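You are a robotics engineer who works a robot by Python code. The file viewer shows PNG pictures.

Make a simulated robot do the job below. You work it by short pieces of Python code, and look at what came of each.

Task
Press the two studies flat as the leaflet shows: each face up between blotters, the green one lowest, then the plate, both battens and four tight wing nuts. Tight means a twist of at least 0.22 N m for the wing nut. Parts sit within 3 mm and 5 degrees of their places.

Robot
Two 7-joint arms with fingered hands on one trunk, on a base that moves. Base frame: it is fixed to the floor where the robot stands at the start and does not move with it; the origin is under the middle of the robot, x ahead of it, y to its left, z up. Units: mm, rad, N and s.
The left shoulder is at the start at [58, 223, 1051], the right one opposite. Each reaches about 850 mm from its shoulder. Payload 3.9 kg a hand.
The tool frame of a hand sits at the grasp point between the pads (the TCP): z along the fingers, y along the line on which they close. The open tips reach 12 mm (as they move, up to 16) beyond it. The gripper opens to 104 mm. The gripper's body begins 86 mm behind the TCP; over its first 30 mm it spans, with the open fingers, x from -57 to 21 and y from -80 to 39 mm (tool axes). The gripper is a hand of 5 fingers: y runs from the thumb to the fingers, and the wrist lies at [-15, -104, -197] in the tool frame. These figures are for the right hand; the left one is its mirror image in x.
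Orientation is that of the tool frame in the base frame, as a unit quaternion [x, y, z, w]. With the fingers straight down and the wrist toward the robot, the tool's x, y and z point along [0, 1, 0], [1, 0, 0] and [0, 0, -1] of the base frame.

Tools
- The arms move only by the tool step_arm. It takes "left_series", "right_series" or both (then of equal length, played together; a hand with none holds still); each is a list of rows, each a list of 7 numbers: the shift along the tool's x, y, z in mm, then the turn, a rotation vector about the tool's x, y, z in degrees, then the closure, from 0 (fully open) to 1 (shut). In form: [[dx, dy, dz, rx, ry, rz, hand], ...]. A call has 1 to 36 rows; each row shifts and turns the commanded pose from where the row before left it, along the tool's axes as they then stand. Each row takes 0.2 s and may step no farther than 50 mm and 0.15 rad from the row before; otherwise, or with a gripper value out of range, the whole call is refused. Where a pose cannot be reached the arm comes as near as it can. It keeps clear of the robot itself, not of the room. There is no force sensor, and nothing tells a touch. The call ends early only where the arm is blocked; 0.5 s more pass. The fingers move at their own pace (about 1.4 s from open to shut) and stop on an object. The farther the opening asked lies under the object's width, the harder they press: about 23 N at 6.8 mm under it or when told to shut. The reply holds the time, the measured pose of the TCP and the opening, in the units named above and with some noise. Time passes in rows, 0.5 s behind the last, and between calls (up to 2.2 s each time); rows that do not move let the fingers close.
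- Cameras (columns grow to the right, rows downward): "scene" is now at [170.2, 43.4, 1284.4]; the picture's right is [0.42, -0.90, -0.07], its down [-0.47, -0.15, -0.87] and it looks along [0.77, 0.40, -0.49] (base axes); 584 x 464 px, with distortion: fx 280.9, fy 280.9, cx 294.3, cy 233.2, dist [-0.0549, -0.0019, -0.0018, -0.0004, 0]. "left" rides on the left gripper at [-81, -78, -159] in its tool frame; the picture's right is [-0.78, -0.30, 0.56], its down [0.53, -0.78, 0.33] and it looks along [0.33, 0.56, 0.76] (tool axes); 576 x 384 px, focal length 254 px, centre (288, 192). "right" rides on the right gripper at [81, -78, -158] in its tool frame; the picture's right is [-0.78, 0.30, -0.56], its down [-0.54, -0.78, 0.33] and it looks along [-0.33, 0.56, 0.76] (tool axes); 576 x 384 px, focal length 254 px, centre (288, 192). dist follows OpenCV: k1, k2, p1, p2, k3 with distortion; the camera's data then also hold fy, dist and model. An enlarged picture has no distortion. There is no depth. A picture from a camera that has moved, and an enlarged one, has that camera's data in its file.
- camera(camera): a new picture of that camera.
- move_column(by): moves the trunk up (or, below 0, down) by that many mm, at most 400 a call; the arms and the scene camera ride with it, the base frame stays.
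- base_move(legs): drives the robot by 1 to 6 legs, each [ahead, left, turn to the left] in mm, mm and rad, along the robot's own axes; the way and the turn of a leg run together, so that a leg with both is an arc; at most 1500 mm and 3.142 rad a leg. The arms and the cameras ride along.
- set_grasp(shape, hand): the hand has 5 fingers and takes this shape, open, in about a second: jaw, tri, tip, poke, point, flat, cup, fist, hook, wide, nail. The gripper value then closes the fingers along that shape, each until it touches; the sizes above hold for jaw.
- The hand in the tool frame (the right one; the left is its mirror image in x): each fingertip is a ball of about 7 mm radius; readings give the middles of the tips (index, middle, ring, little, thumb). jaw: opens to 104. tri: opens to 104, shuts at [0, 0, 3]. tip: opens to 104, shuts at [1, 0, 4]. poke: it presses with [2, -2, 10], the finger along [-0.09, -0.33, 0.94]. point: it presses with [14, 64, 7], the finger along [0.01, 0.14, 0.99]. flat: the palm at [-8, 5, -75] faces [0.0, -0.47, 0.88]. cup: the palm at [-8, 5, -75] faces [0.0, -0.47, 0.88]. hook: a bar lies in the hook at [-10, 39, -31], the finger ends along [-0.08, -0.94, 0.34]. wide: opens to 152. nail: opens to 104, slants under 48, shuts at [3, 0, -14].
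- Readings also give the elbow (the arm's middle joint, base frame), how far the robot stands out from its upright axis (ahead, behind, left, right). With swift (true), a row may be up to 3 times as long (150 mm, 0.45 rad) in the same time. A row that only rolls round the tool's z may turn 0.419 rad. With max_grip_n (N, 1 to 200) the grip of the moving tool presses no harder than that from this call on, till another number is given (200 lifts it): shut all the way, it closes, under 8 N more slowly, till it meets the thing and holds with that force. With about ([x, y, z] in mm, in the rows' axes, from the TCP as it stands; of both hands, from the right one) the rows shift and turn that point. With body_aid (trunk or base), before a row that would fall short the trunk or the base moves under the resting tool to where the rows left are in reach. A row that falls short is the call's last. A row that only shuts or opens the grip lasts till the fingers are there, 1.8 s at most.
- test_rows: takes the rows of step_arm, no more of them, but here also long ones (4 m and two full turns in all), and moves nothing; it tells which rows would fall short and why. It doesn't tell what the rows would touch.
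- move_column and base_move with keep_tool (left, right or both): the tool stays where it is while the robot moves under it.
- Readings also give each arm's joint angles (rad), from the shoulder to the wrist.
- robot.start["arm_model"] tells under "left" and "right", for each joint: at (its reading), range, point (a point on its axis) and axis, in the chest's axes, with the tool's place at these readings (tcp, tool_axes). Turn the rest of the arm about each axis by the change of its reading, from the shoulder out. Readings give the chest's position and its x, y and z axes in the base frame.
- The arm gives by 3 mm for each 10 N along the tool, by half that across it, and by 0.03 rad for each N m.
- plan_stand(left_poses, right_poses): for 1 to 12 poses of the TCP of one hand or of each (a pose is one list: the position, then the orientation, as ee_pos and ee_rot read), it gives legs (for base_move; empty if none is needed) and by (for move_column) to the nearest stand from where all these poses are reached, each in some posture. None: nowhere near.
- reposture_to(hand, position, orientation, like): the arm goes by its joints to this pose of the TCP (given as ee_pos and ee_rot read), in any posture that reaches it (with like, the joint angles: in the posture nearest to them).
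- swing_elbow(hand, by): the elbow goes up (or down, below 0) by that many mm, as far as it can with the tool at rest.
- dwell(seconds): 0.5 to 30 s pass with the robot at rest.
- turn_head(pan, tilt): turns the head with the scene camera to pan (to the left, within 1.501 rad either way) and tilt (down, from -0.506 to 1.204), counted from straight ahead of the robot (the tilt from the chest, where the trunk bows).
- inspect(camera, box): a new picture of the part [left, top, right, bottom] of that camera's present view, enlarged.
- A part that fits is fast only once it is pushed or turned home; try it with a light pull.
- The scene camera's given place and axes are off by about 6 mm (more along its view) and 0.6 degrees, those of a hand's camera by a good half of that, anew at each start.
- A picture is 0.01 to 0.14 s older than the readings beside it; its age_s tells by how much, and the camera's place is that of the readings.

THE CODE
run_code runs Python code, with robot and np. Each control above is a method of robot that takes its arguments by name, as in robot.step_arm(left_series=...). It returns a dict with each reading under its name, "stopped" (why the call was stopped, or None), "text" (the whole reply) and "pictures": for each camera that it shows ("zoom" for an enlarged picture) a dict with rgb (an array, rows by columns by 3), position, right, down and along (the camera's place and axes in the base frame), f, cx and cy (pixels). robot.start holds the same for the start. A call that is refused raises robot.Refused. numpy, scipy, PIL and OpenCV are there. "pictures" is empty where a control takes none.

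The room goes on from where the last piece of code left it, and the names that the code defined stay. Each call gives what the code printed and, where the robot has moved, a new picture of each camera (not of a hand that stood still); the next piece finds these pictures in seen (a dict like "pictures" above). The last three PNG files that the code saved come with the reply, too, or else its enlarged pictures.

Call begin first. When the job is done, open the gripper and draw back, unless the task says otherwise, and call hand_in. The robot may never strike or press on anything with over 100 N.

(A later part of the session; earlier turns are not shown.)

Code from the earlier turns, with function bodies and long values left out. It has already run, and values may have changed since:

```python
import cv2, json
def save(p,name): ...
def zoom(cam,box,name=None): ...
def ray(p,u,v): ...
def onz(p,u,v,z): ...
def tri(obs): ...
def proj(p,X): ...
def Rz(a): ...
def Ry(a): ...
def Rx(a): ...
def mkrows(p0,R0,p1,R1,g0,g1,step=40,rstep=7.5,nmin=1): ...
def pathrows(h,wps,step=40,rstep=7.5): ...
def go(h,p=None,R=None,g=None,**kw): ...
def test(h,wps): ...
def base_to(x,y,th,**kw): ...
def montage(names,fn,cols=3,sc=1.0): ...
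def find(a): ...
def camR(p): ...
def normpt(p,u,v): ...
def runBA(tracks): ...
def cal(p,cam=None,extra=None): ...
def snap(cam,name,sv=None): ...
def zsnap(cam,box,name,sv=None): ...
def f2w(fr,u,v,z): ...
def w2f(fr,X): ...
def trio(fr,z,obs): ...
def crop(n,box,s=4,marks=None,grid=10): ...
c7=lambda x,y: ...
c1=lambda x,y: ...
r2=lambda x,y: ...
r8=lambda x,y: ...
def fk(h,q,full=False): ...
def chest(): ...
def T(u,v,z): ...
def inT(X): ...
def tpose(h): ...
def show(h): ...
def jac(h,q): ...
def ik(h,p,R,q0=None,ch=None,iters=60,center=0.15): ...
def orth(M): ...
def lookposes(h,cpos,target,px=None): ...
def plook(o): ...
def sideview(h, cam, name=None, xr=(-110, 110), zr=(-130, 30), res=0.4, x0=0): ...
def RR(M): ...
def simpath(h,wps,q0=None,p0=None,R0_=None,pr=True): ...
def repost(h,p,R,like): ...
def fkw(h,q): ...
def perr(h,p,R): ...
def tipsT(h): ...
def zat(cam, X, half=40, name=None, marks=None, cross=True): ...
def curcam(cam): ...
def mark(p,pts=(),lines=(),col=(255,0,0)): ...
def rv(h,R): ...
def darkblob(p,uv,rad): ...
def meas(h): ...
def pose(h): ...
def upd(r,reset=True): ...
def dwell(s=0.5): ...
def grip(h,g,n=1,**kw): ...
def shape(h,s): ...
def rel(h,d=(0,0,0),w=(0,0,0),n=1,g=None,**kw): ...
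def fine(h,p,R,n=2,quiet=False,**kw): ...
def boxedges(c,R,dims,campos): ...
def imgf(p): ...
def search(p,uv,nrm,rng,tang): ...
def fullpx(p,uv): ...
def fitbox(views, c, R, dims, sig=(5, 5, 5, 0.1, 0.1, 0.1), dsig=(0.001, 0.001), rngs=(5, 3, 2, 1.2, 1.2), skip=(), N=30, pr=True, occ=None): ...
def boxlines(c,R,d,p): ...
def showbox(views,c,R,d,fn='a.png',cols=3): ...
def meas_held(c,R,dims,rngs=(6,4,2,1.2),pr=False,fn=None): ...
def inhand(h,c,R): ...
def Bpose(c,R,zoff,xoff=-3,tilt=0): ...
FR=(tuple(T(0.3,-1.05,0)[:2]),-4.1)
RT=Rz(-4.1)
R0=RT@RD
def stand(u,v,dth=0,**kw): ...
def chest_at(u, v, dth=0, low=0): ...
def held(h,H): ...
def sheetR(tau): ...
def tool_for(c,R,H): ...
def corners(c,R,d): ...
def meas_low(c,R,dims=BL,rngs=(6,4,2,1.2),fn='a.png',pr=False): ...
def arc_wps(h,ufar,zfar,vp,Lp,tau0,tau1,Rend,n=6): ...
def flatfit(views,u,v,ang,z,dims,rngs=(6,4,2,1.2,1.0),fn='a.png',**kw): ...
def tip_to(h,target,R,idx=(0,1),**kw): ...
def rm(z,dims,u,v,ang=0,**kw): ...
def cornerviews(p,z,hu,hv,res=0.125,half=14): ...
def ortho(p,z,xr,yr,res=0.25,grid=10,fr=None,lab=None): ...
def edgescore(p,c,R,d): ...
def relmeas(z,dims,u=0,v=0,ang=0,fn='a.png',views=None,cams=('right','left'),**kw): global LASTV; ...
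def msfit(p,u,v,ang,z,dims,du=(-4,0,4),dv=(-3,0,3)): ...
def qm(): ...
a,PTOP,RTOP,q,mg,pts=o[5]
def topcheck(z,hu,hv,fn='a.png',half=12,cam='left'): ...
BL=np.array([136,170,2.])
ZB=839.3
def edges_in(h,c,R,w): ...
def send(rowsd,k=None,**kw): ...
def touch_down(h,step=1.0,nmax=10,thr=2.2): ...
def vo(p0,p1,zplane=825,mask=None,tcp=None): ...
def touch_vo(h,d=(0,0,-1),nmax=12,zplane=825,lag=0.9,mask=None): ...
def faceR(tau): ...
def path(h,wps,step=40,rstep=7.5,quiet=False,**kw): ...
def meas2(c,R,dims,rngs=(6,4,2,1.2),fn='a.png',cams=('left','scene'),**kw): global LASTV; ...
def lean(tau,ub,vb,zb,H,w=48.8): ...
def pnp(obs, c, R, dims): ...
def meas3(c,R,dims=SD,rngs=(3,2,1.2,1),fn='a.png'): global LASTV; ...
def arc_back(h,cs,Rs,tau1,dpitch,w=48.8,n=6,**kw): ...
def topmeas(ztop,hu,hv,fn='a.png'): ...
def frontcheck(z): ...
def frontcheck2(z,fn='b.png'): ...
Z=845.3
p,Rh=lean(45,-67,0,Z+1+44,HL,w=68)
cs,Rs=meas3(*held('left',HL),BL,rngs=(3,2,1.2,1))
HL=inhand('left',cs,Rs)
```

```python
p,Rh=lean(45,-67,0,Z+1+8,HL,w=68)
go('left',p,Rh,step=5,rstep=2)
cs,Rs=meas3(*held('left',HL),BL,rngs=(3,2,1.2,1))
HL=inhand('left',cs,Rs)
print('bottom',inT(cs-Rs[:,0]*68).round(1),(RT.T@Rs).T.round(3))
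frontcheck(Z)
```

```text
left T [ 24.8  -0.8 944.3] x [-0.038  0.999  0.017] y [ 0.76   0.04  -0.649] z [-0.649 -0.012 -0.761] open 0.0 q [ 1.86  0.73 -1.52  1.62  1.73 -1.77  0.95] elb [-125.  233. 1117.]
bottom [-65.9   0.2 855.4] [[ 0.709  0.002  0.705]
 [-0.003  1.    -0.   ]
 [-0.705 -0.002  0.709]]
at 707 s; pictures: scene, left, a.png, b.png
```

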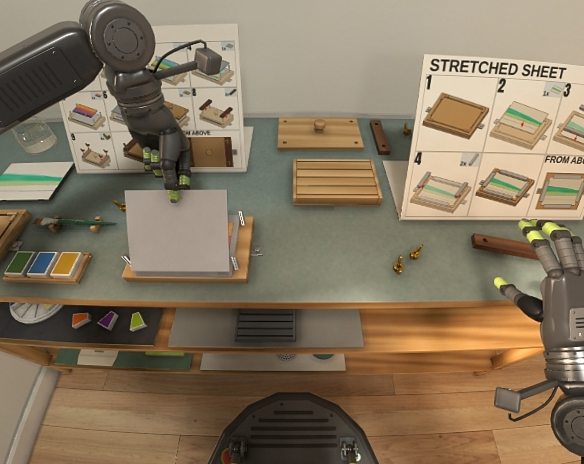

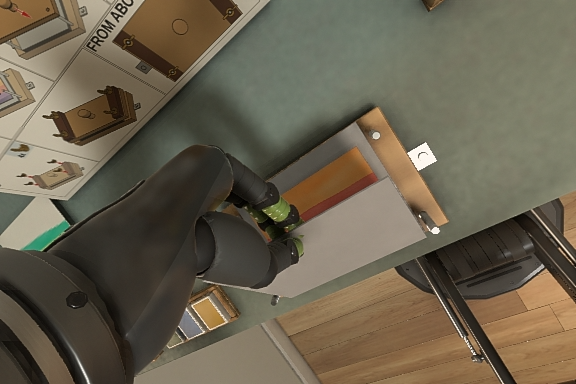

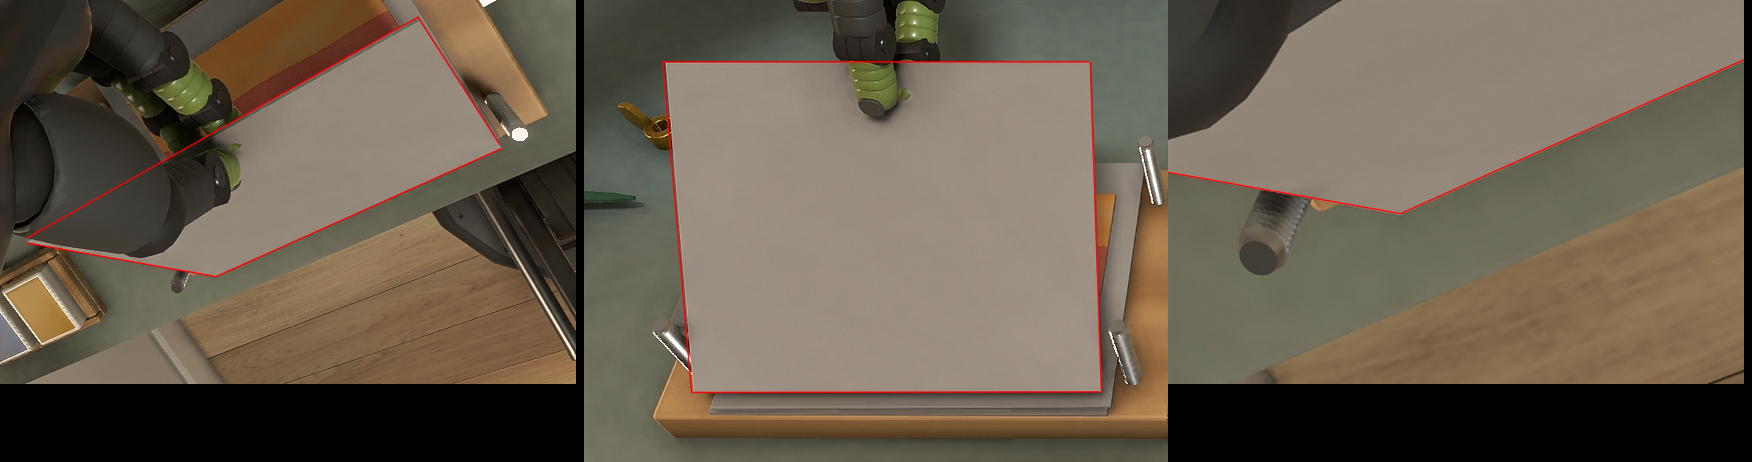

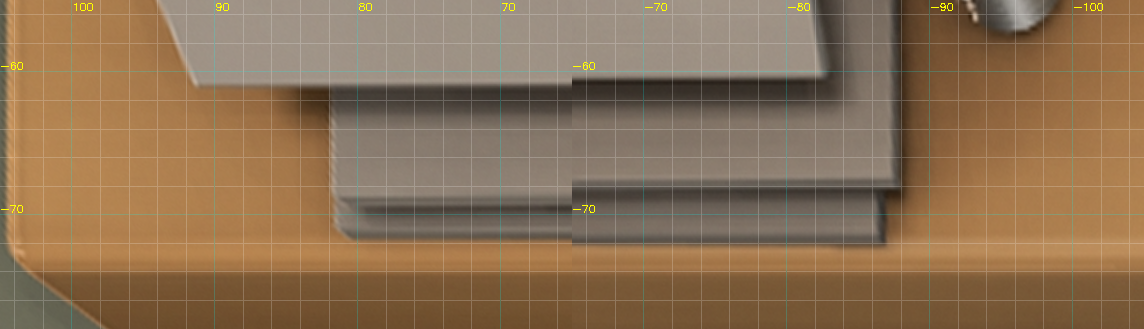

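```python
rel('left',(0,0,-7),n=3,k=0);show('left')
cs,Rs=meas3(*held('left',HL),BL,rngs=(3,2,1.2,1))
print('bottom',inT(cs-Rs[:,0]*68).round(1),(RT.T@Rs).T.round(3))
frontcheck(Z);print(inT(curcam('scene')['position']))
```

```text
left T [ 24.8  -0.8 937.3] x [-0.038  0.999  0.017] y [ 0.76   0.04  -0.649] z [-0.649 -0.012 -0.761] open 0.0 q [ 1.84  0.74 -1.52  1.63  1.72 -1.76  0.95] elb [-127.  236. 1113.]
bottom [-66.8   1.1 847.8] [[ 0.711  0.001  0.704]
 [-0.003  1.     0.002]
 [-0.704 -0.003  0.711]]
[-295.331 -193.24  1272.02 ]
at 708 s; pictures: scene, left, a.png, b.png
```

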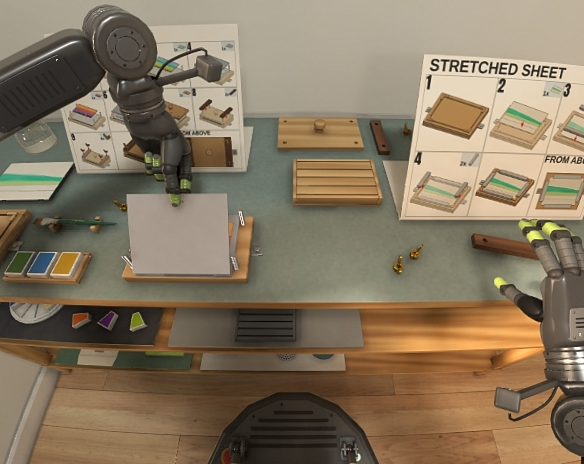

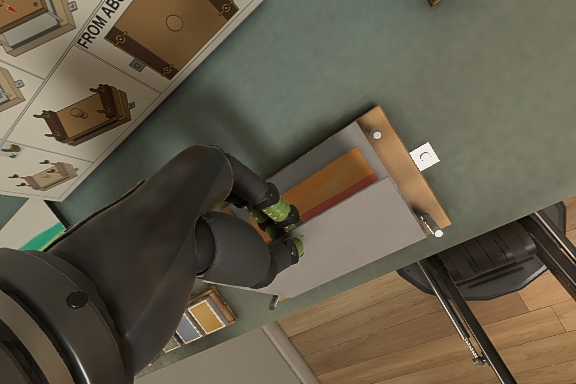

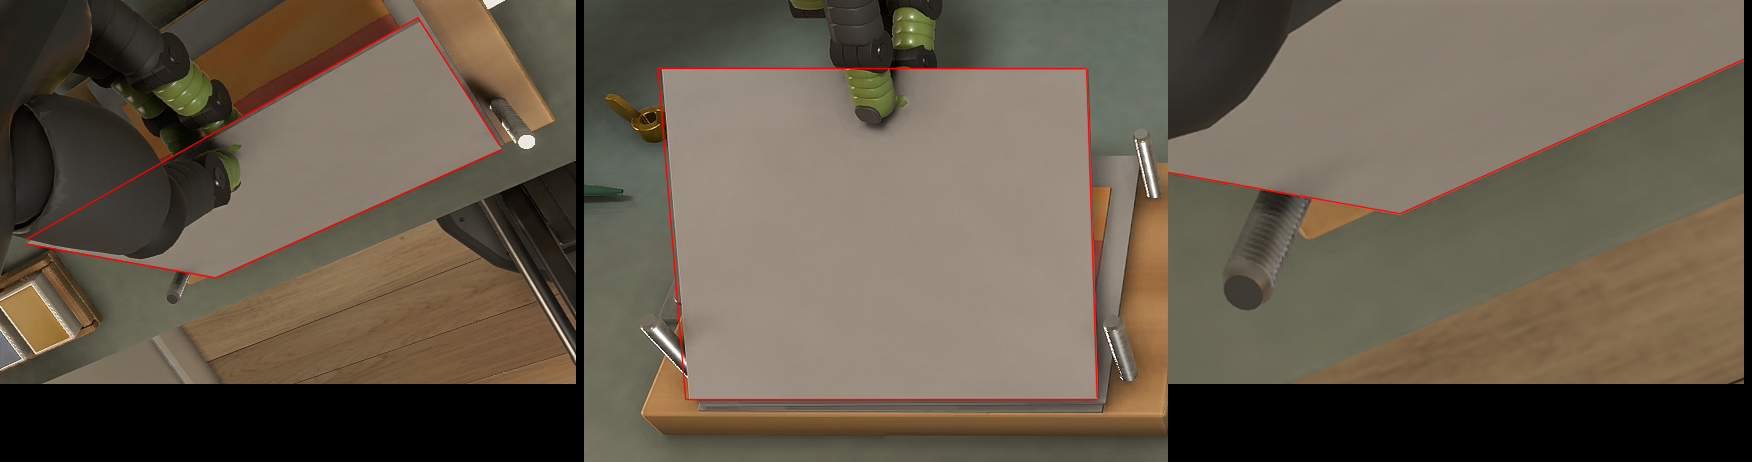

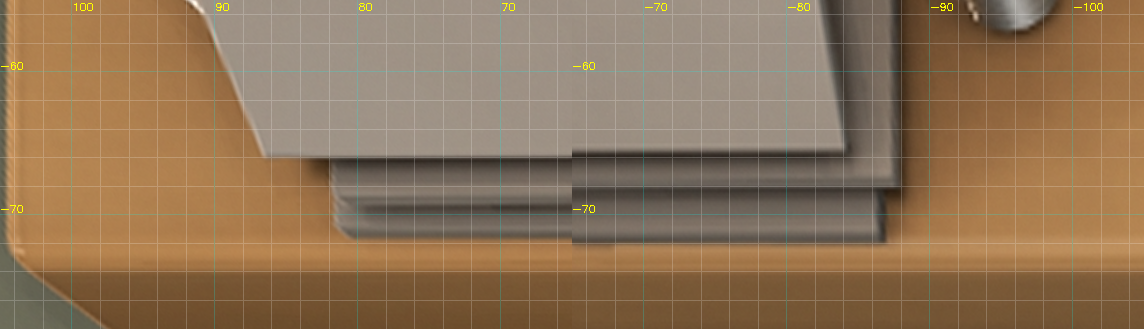

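```python
rel('left',(-1.0,-2.0,0),n=1,k=0);rel('left',(0,0,-1.9),n=1,k=0)
cs,Rs=meas3(*held('left',HL),BL,rngs=(3,2,1.2,1))
print('bottom',inT(cs-Rs[:,0]*68).round(1),(RT.T@Rs).T.round(3))
frontcheck(Z)
```

```text
bottom [-67.2  -4.1 846.6] [[ 0.71   0.016  0.704]
 [-0.006  1.    -0.017]
 [-0.704  0.008  0.71 ]]
at 710 s; pictures: scene, a.png, b.png
```

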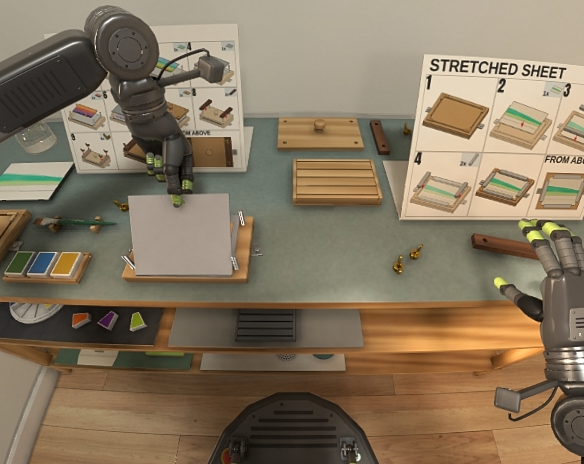

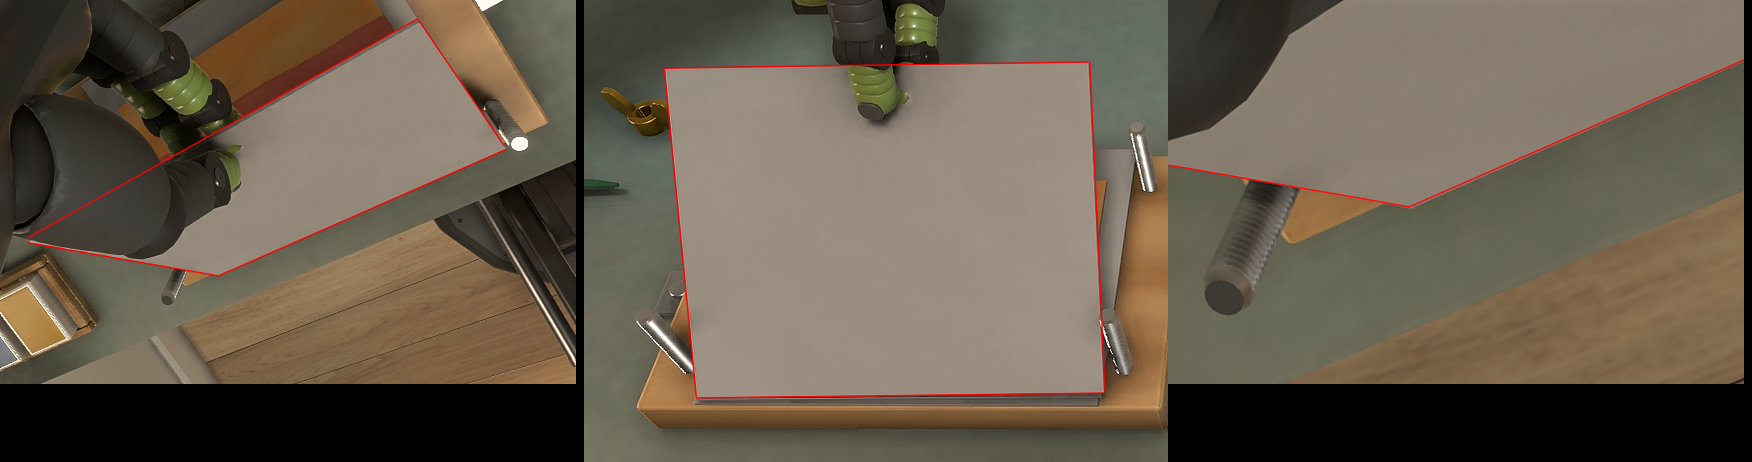

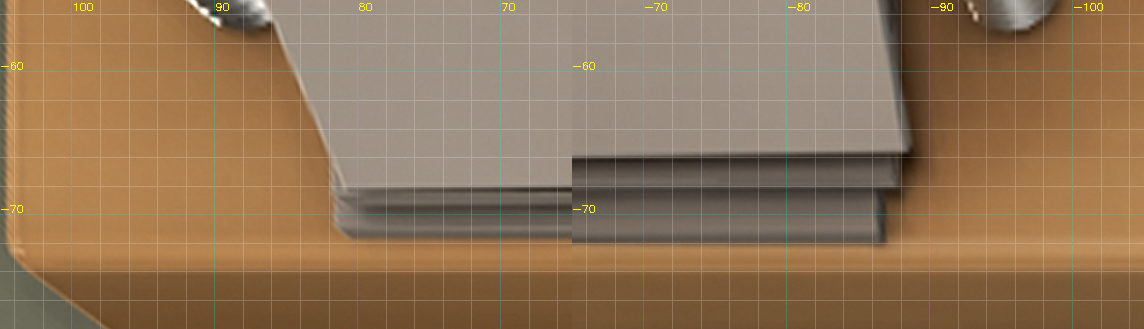

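```python
rel('left',(0,0.3,-1.5),n=2,k=0)
cs,Rs=meas3(cs,Rs,BL,rngs=(3,2,1.2,1))
print('bottom',inT(cs-Rs[:,0]*68).round(1),(RT.T@Rs).T.round(3))
frontcheck(Z)
```

```text
bottom [-69.9  -4.2 847.7] [[ 0.717  0.021  0.697]
 [ 0.003  0.999 -0.033]
 [-0.697  0.026  0.716]]
at 710 s; pictures: scene, a.png, b.png
```

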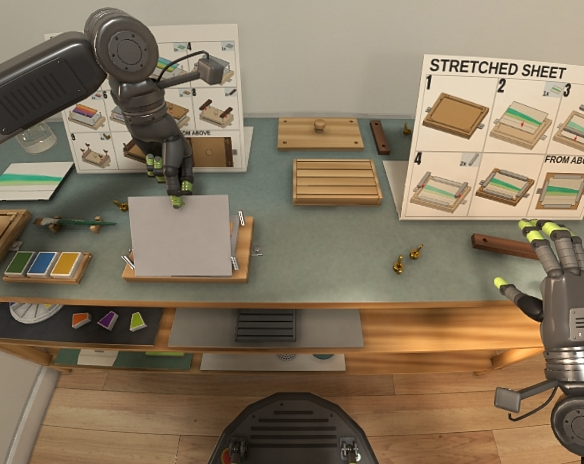

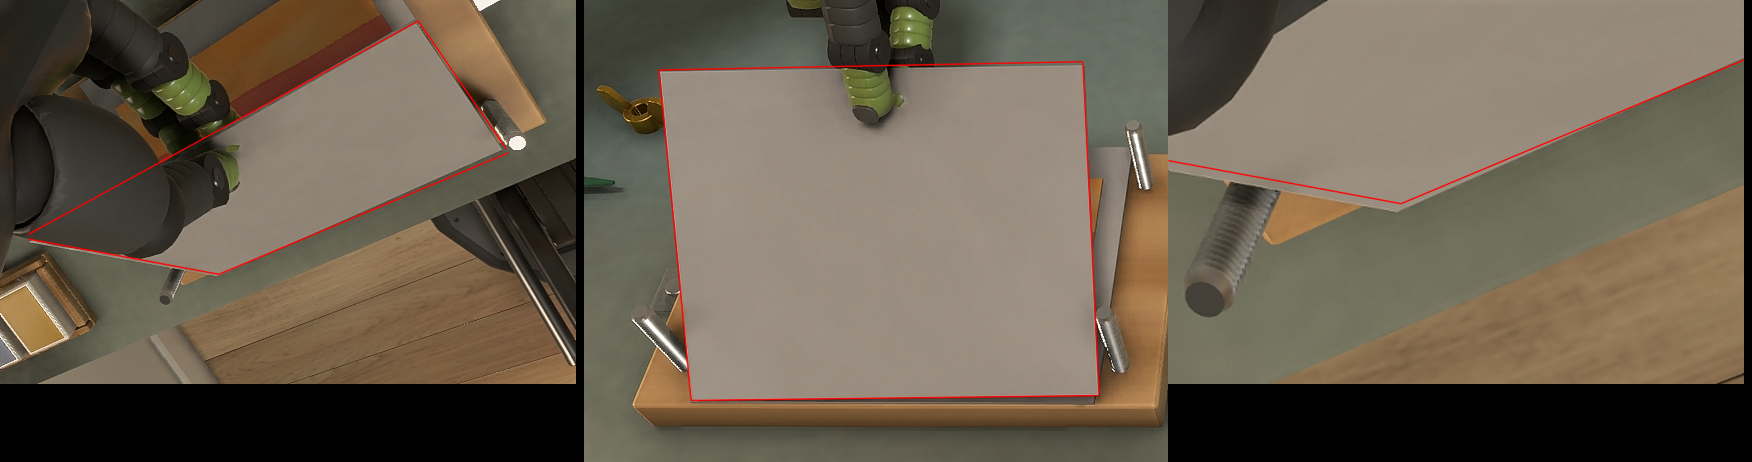

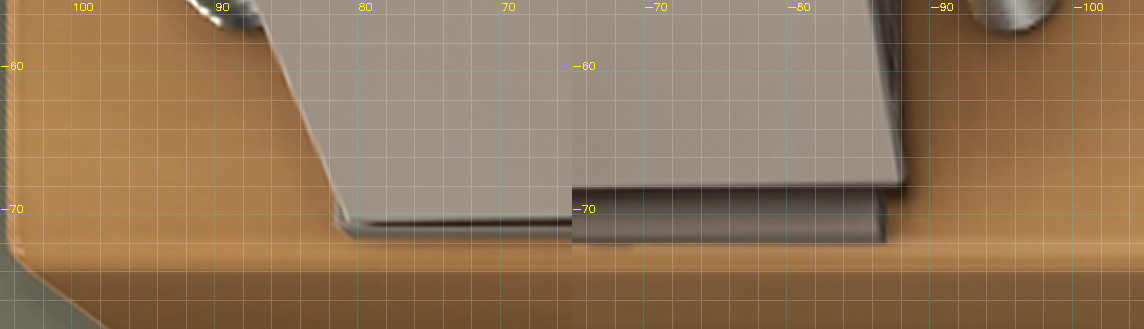

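```python
Rs=faceR(44.5);cs=T(-68.3,-3.3,846.3)+Rs[:,0]*68
cs,Rs=arc_back('left',cs,Rs,26,14,w=68,max_grip_n=6)
cs,Rs=meas3(cs,Rs,BL,rngs=(4,3,2,1.2,1))
print('bottom',inT(cs-Rs[:,0]*68).round(1),(RT.T@Rs).T.round(3))
frontcheck(Z)
```

```text
left T [ 46.7  -2.5 900.4] x [-0.033  0.999  0.025] y [ 0.58   0.04  -0.813] z [-0.814 -0.012 -0.581] open 0.0 q [ 1.75  0.57 -1.58  1.27  1.8  -1.84  0.77] elb [ -95.  194. 1094.]
bottom [-69.2  -2.5 845.8] [[ 0.899  0.003  0.438]
 [-0.005  1.     0.003]
 [-0.438 -0.005  0.899]]
at 713 s; pictures: scene, left, a.png, b.png
```

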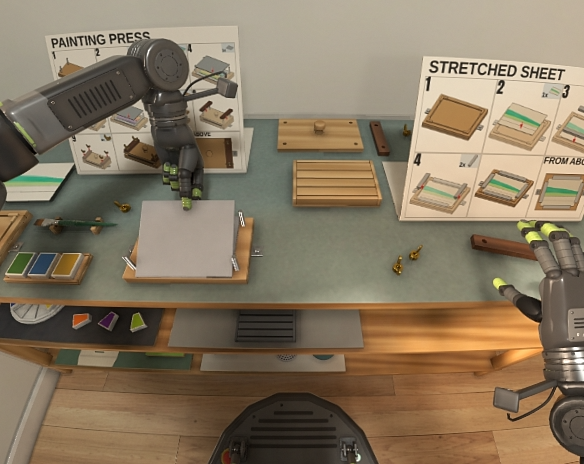

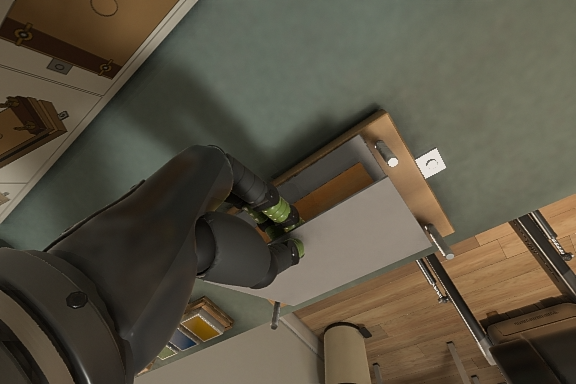

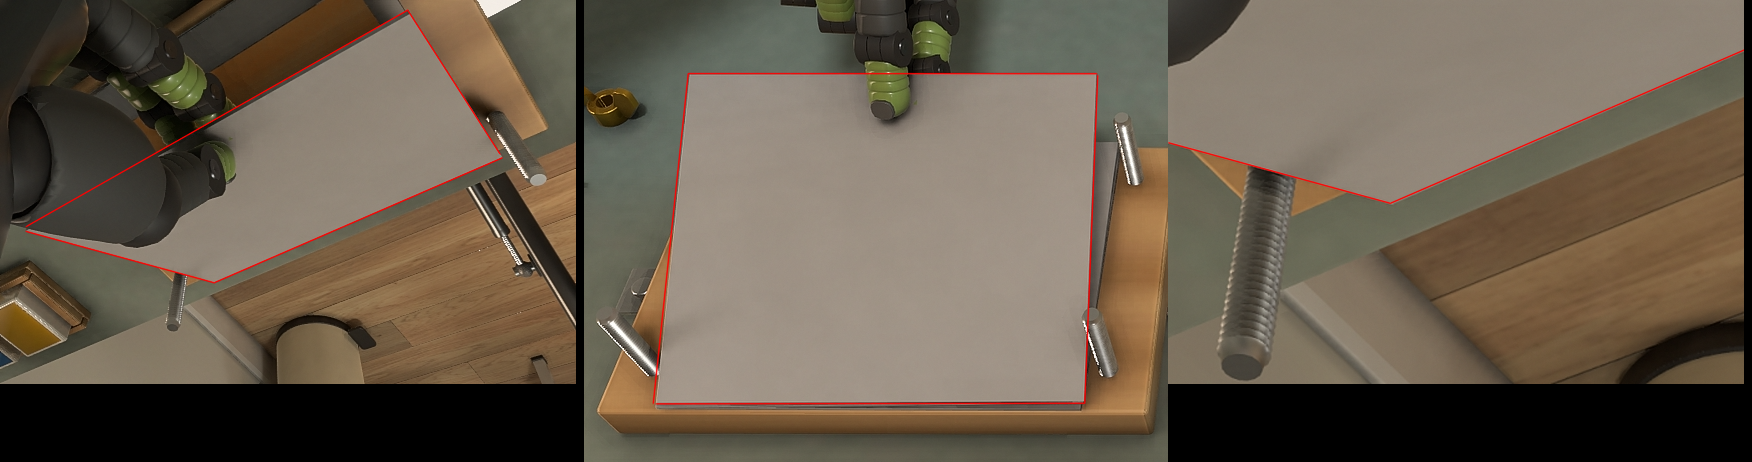

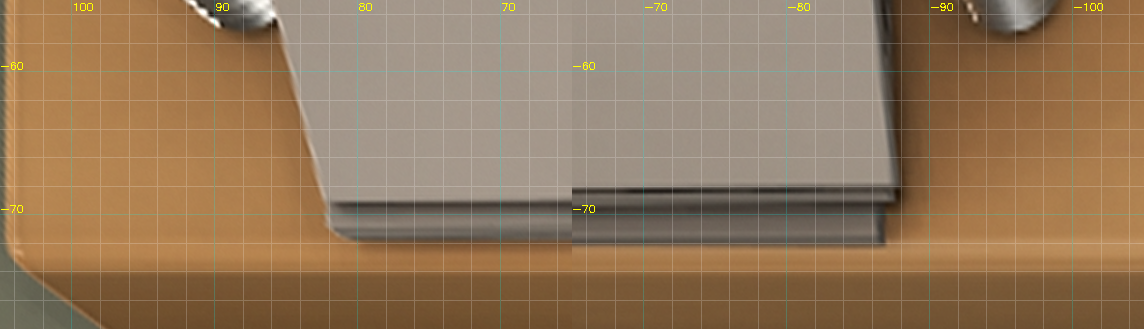

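```python
rel('left',(0,0.7,0),k=0)
cs,Rs=arc_back('left',cs+RT@np.array([0,0.7,0]),Rs,15,6,w=68,n=4)
cs,Rs=meas3(cs,Rs,BL,rngs=(4,3,2,1.2,1))
print('bottom',inT(cs-Rs[:,0]*68).round(1),(RT.T@Rs).T.round(3))
frontcheck(Z)
```

```text
left T [ 54.8  -1.8 877.6] x [-0.03   0.999  0.029] y [ 0.492  0.04  -0.87 ] z [-0.87  -0.012 -0.493] open 0.0 q [ 1.7   0.49 -1.6   1.1   1.81 -1.89  0.68] elb [ -82.  170. 1075.]
bottom [-69.2  -3.5 845.9] [[ 0.966  0.012  0.259]
 [-0.013  1.    -0.   ]
 [-0.259 -0.003  0.966]]
at 716 s; pictures: scene, left, a.png, b.png
```

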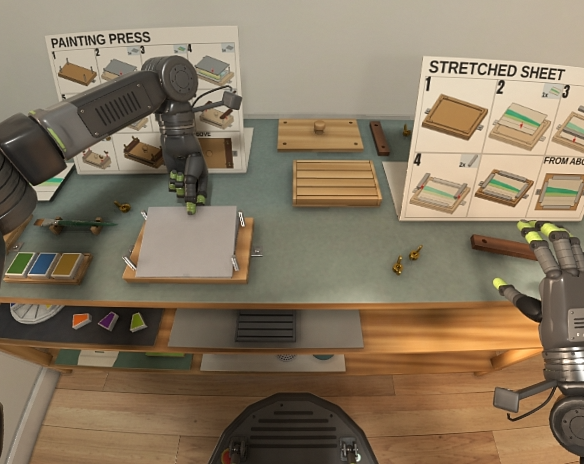

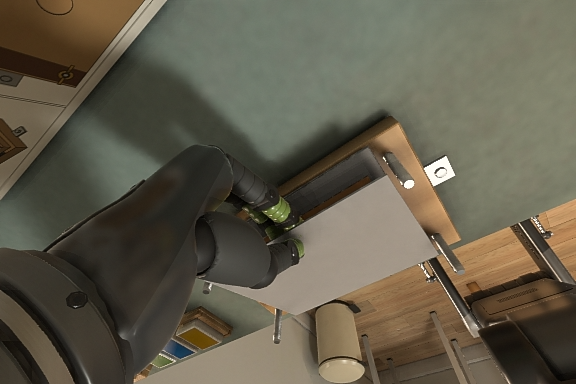

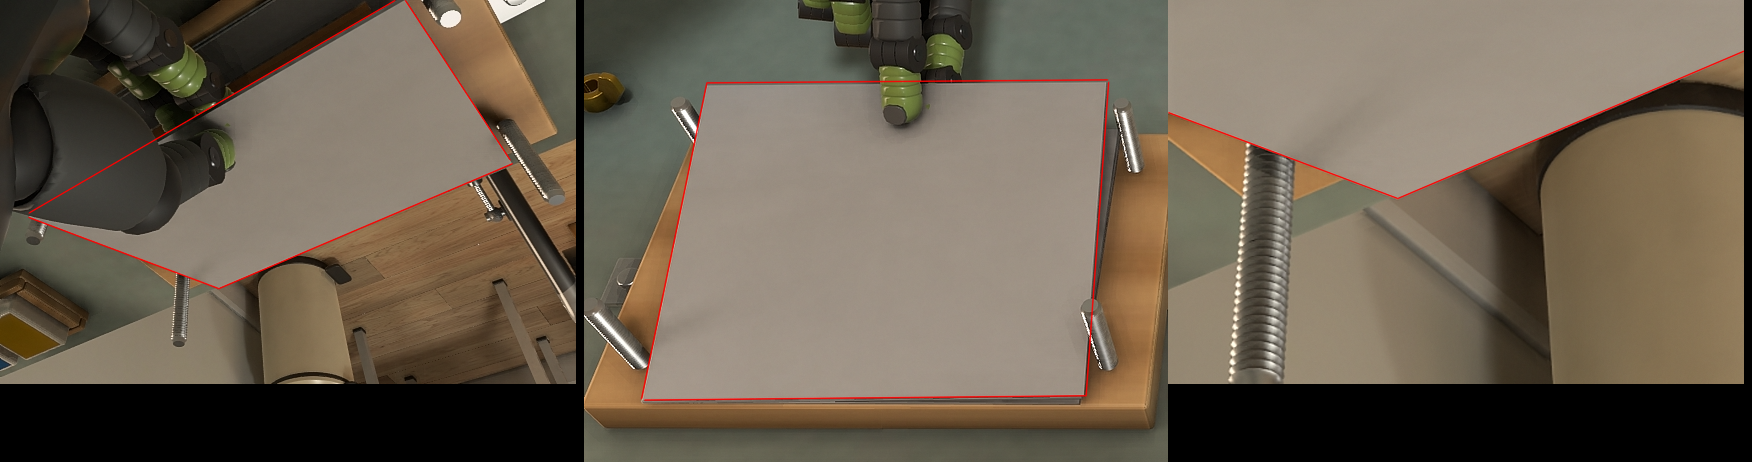

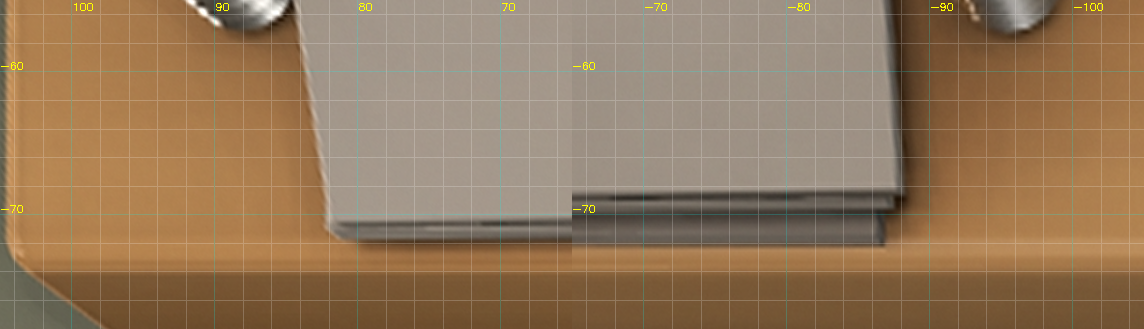

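```python
a=zat('left',T(55,-70,850),45);b=zat('scene',T(40,-85,850),50);c=zat('right',T(0,-85,850),110)
L=[[T(69,85,Z),T(69,-85.6,Z),T(-67,-85.6,Z)],[T(47.5,73,Z+2),T(47.5,-74.4,Z+2),T(-50,-74.4,Z+2)]]
montage([mark(a,lines=L),mark(b,lines=L),mark(c,lines=L)],'a.png',cols=3)
```

```text
at 716 s; pictures: a.png
```

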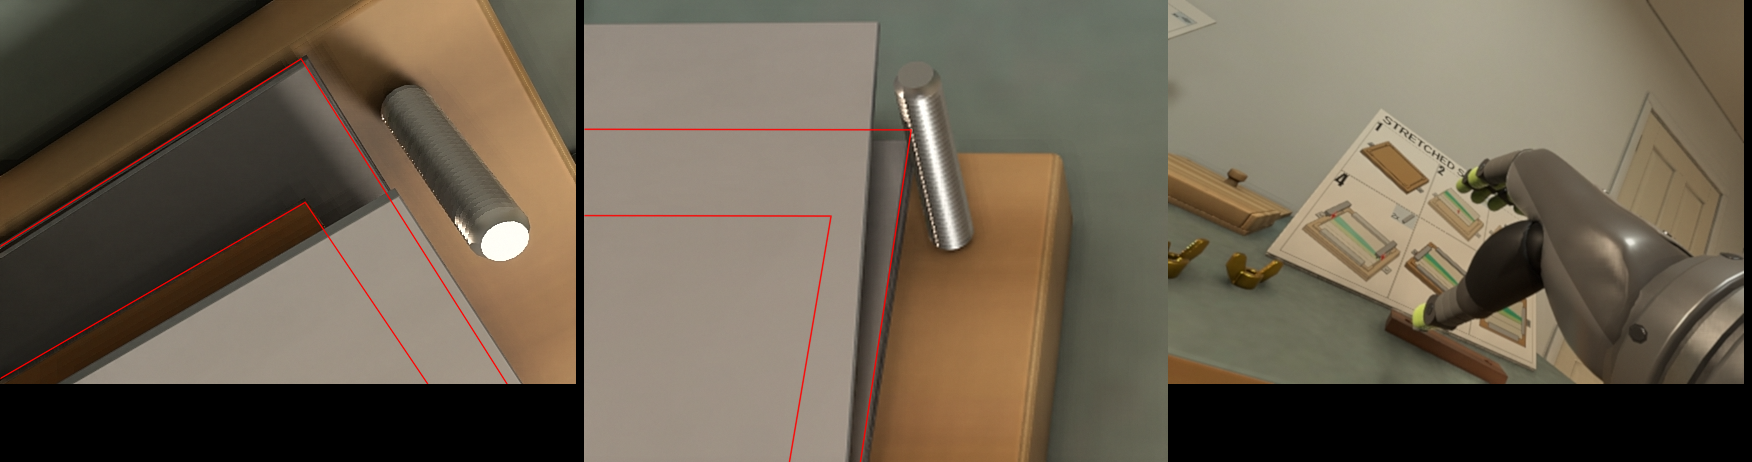

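```python
a=zat('left',T(60,-78,845),32);print(inT(a['position']))
ims=[ortho(a,z,(40,76),(-100,-60),0.08,1,FR,lab=5) for z in (ZB,ZB+2,Z,Z+2)]
montage(ims,'a.png',cols=4)
```

```text
[ 157.947  -86.873 1023.362]
at 716 s; pictures: a.png
```

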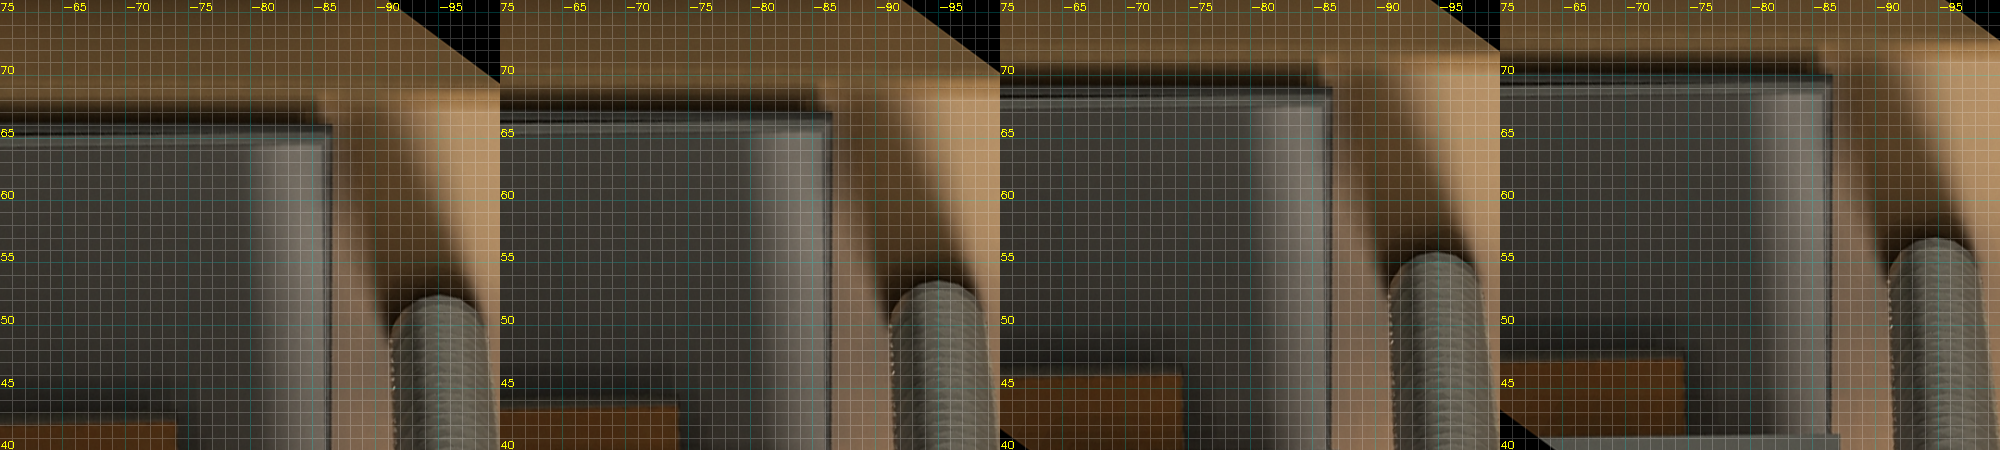

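```python
rel('left',(1.5,1.5,0.3),n=2,k=0)
cs,Rs=meas3(cs,Rs,BL,rngs=(4,3,2,1.2,1))
print('bottom',inT(cs-Rs[:,0]*68).round(1),(RT.T@Rs).T.round(3))
frontcheck(Z)
```

```text
bottom [-69.   -1.  846.3] [[ 0.965  0.017  0.261]
 [-0.019  1.     0.005]
 [-0.261 -0.009  0.965]]
at 716 s; pictures: scene, a.png, b.png
```

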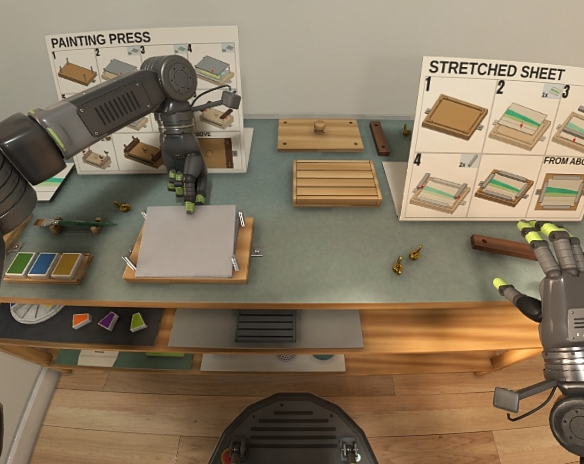

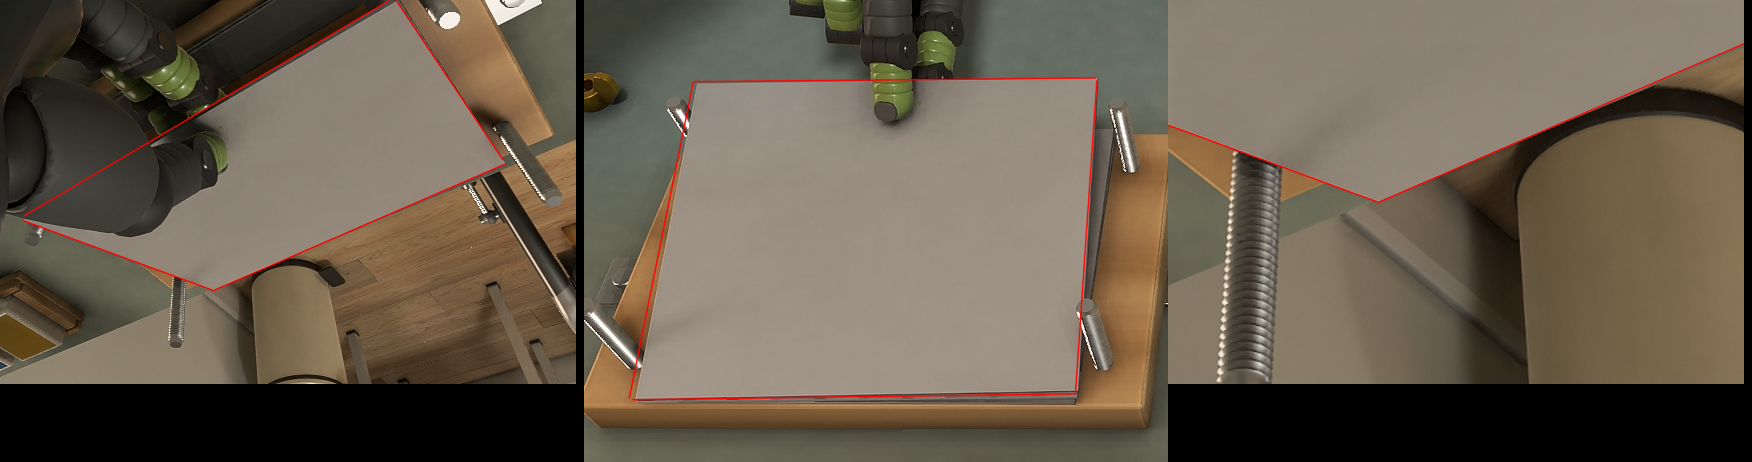

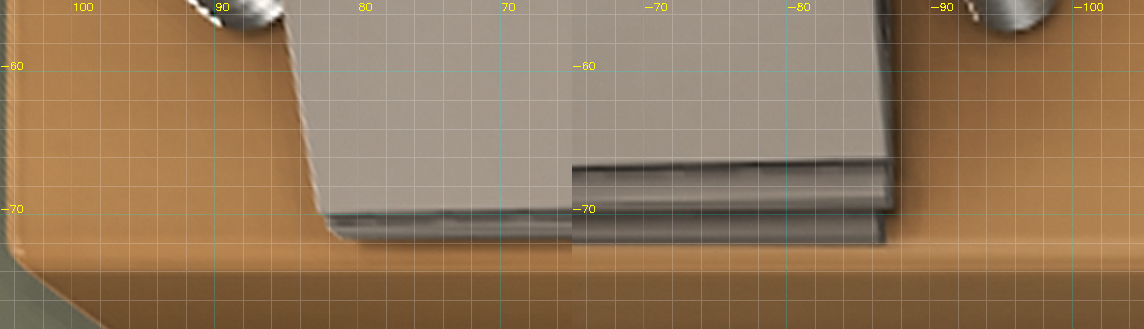

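```python
a=zat('left',T(60,-78,845),32);print(inT(a['position']))
ims=[ortho(a,z,(40,76),(-100,-60),0.08,0,FR) for z in (ZB,ZB+2,Z,Z+2)]
ims=[np.clip(255*(i/255.)**0.6,0,255).astype(np.uint8) for i in ims]
for i in ims:
    for u in range(40,77,1):
        r=int(round((76-u)/0.08));cv2.line(i,(0,r),(12 if u%5 else 30,r),(255,255,0),1)
        if u%5==0: cv2.putText(i,str(u),(32,r+4),0,0.4,(255,255,0),1)
b=zat('left',T(58,-45,845),40)
ims+=[np.clip(255*(ortho(b,z,(40,76),(-60,-20),0.08,1,FR,lab=5)/255.)**0.6,0,255).astype(np.uint8) for z in (ZB,ZB+2,Z,Z+2)]
montage(ims,'a.png',cols=4)
```

```text
[ 158.445  -84.034 1023.957]
at 716 s; pictures: a.png
```

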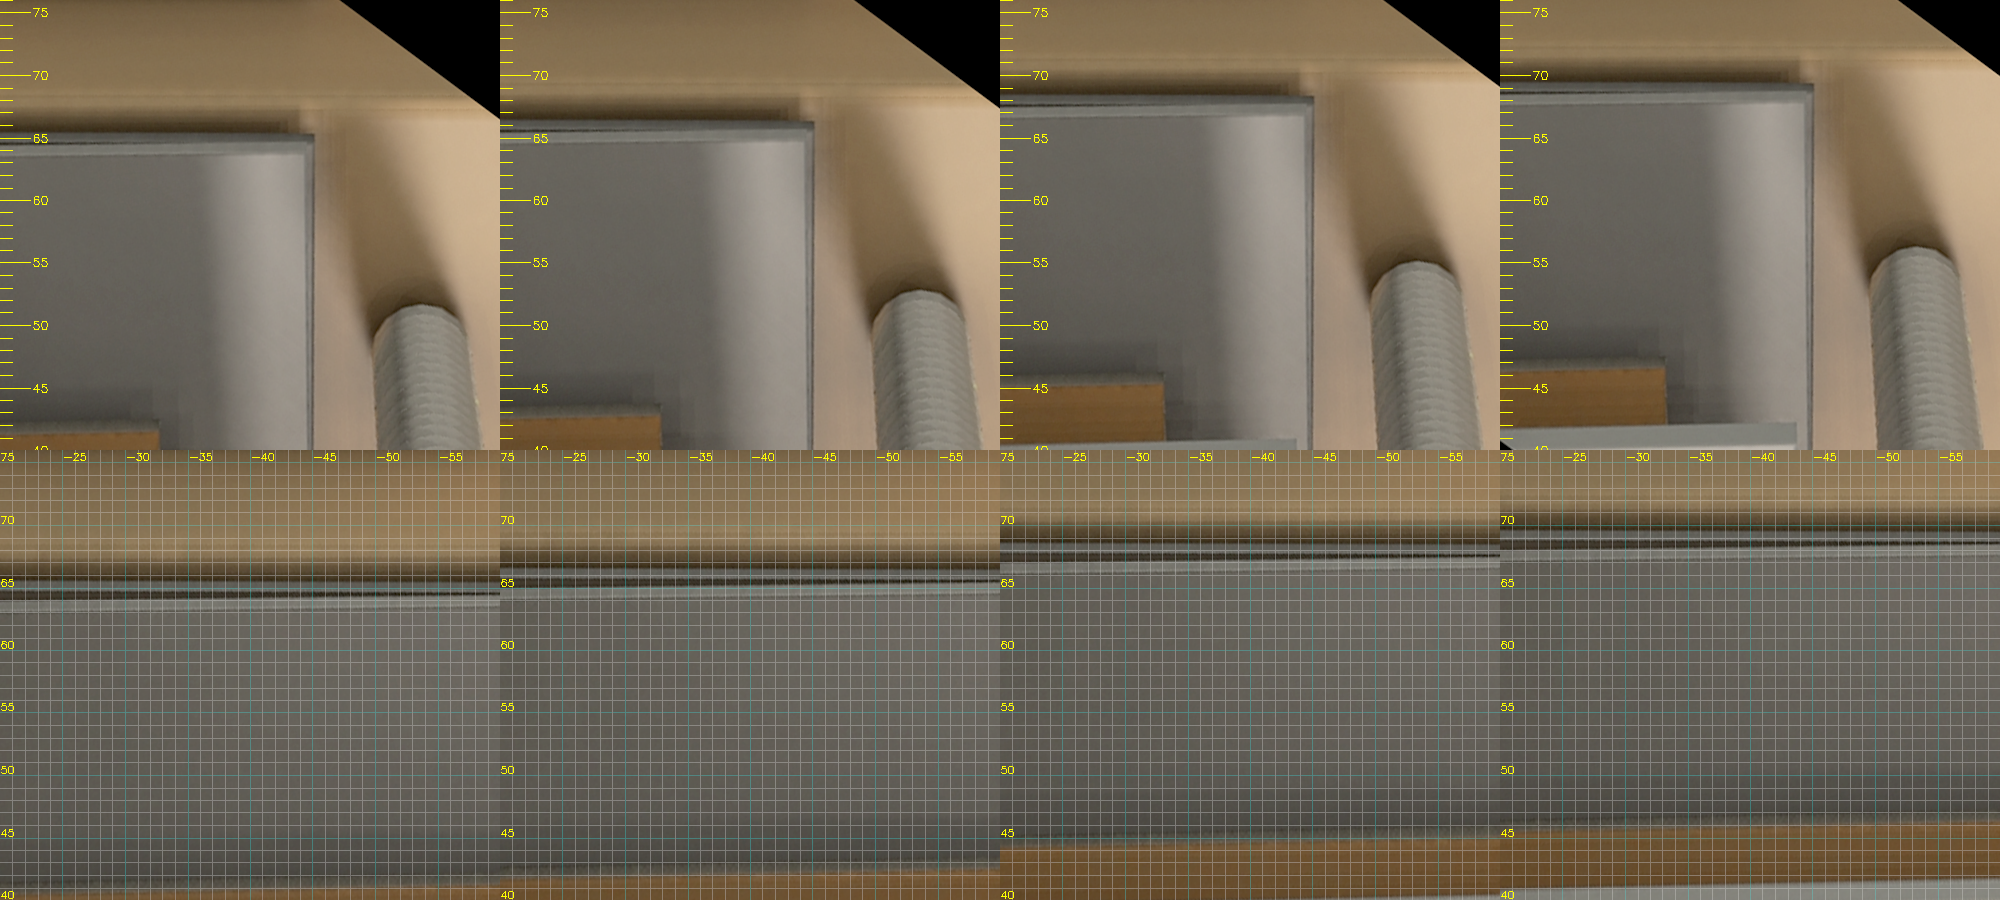

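```python
grip('left',0.935,max_grip_n=200)
rel('left',(35,0,4),n=1,k=0)
rel('left',(0,0,45),n=2,k=0);show('left')
frontcheck(Z+4)
```

```text
left T [ 91.3  -0.3 926.9] x [-0.03   0.999  0.029] y [ 0.492  0.04  -0.87 ] z [-0.87  -0.012 -0.493] open 6.2 q [ 1.8   0.35 -1.68  0.8   1.86 -1.96  0.52] elb [ -67.  125. 1110.]
at 723 s; pictures: scene, left, b.png
```

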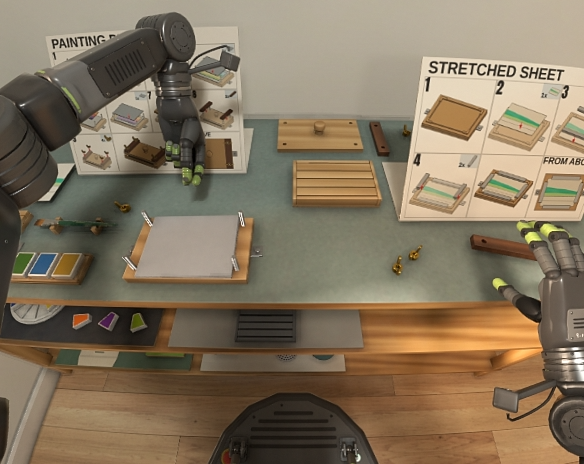

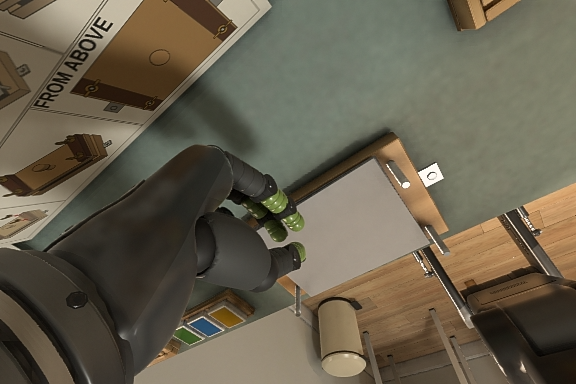

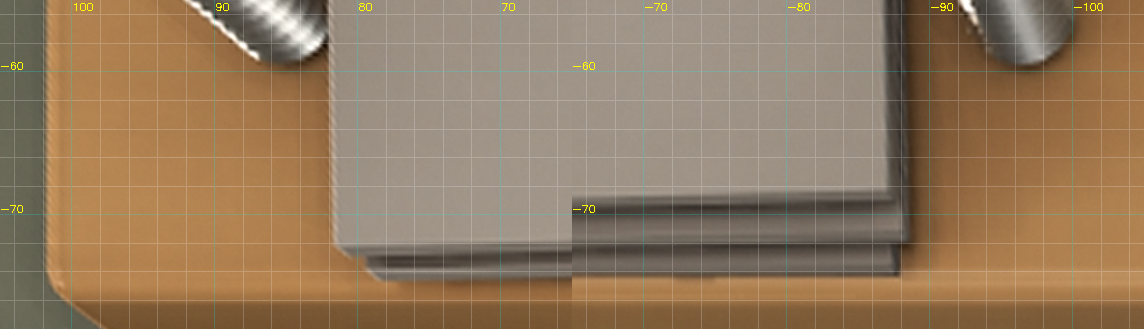

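```python
go('left',T(0,40,980),RR(Ry(20)))
go('left',PTOP+RT@np.array([0,10,10]),RTOP)
topmeas(Z+4,62,80)
```

```text
left T [ -1.   40.7 980.6] x [0.001 1.    0.003] y [ 0.939  0.    -0.343] z [-0.343  0.003 -0.939] open 6.2 q [ 2.01  1.01 -1.54  2.    1.6  -1.61  1.  ] elb [-201.  300. 1136.]
left T [-66.7  82.  961.9] x [-0.714  0.693  0.103] y [ 0.602  0.682 -0.416] z [-0.358 -0.235 -0.904] open 6.2 q [ 2.05  1.12 -1.61  2.16  1.67 -1.87  1.81] elb [-229.  318. 1135.]
cam [   1.    6. 1130.]
at 728 s; pictures: scene, left, a.png
```

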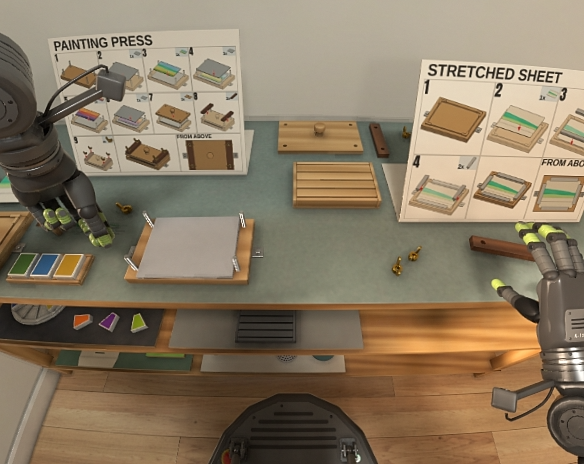

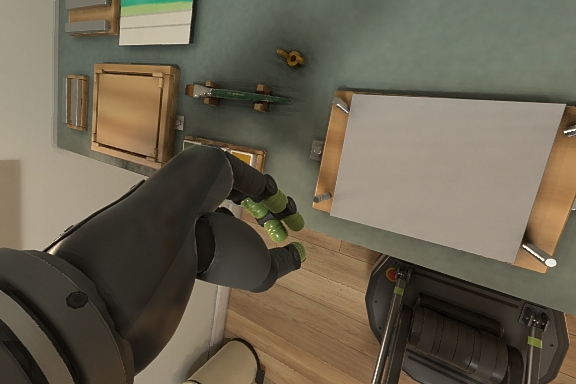

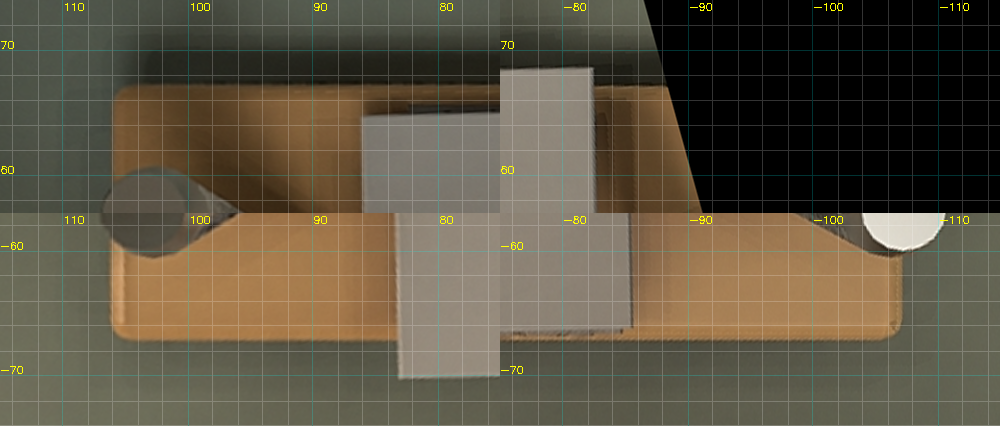

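```python
def zs(cam,box): 
    return cal(zoom(cam,box),cam)
a=zs('scene',[70,95,170,175]);b=zs('scene',[150,95,250,175]);c=zs('scene',[270,95,420,185]);d=zs('scene',[380,210,560,300])
montage([x['rgb'] for x in (a,b,c,d)],'a.png',cols=2)
```

```text
at 728 s; pictures: a.png
```

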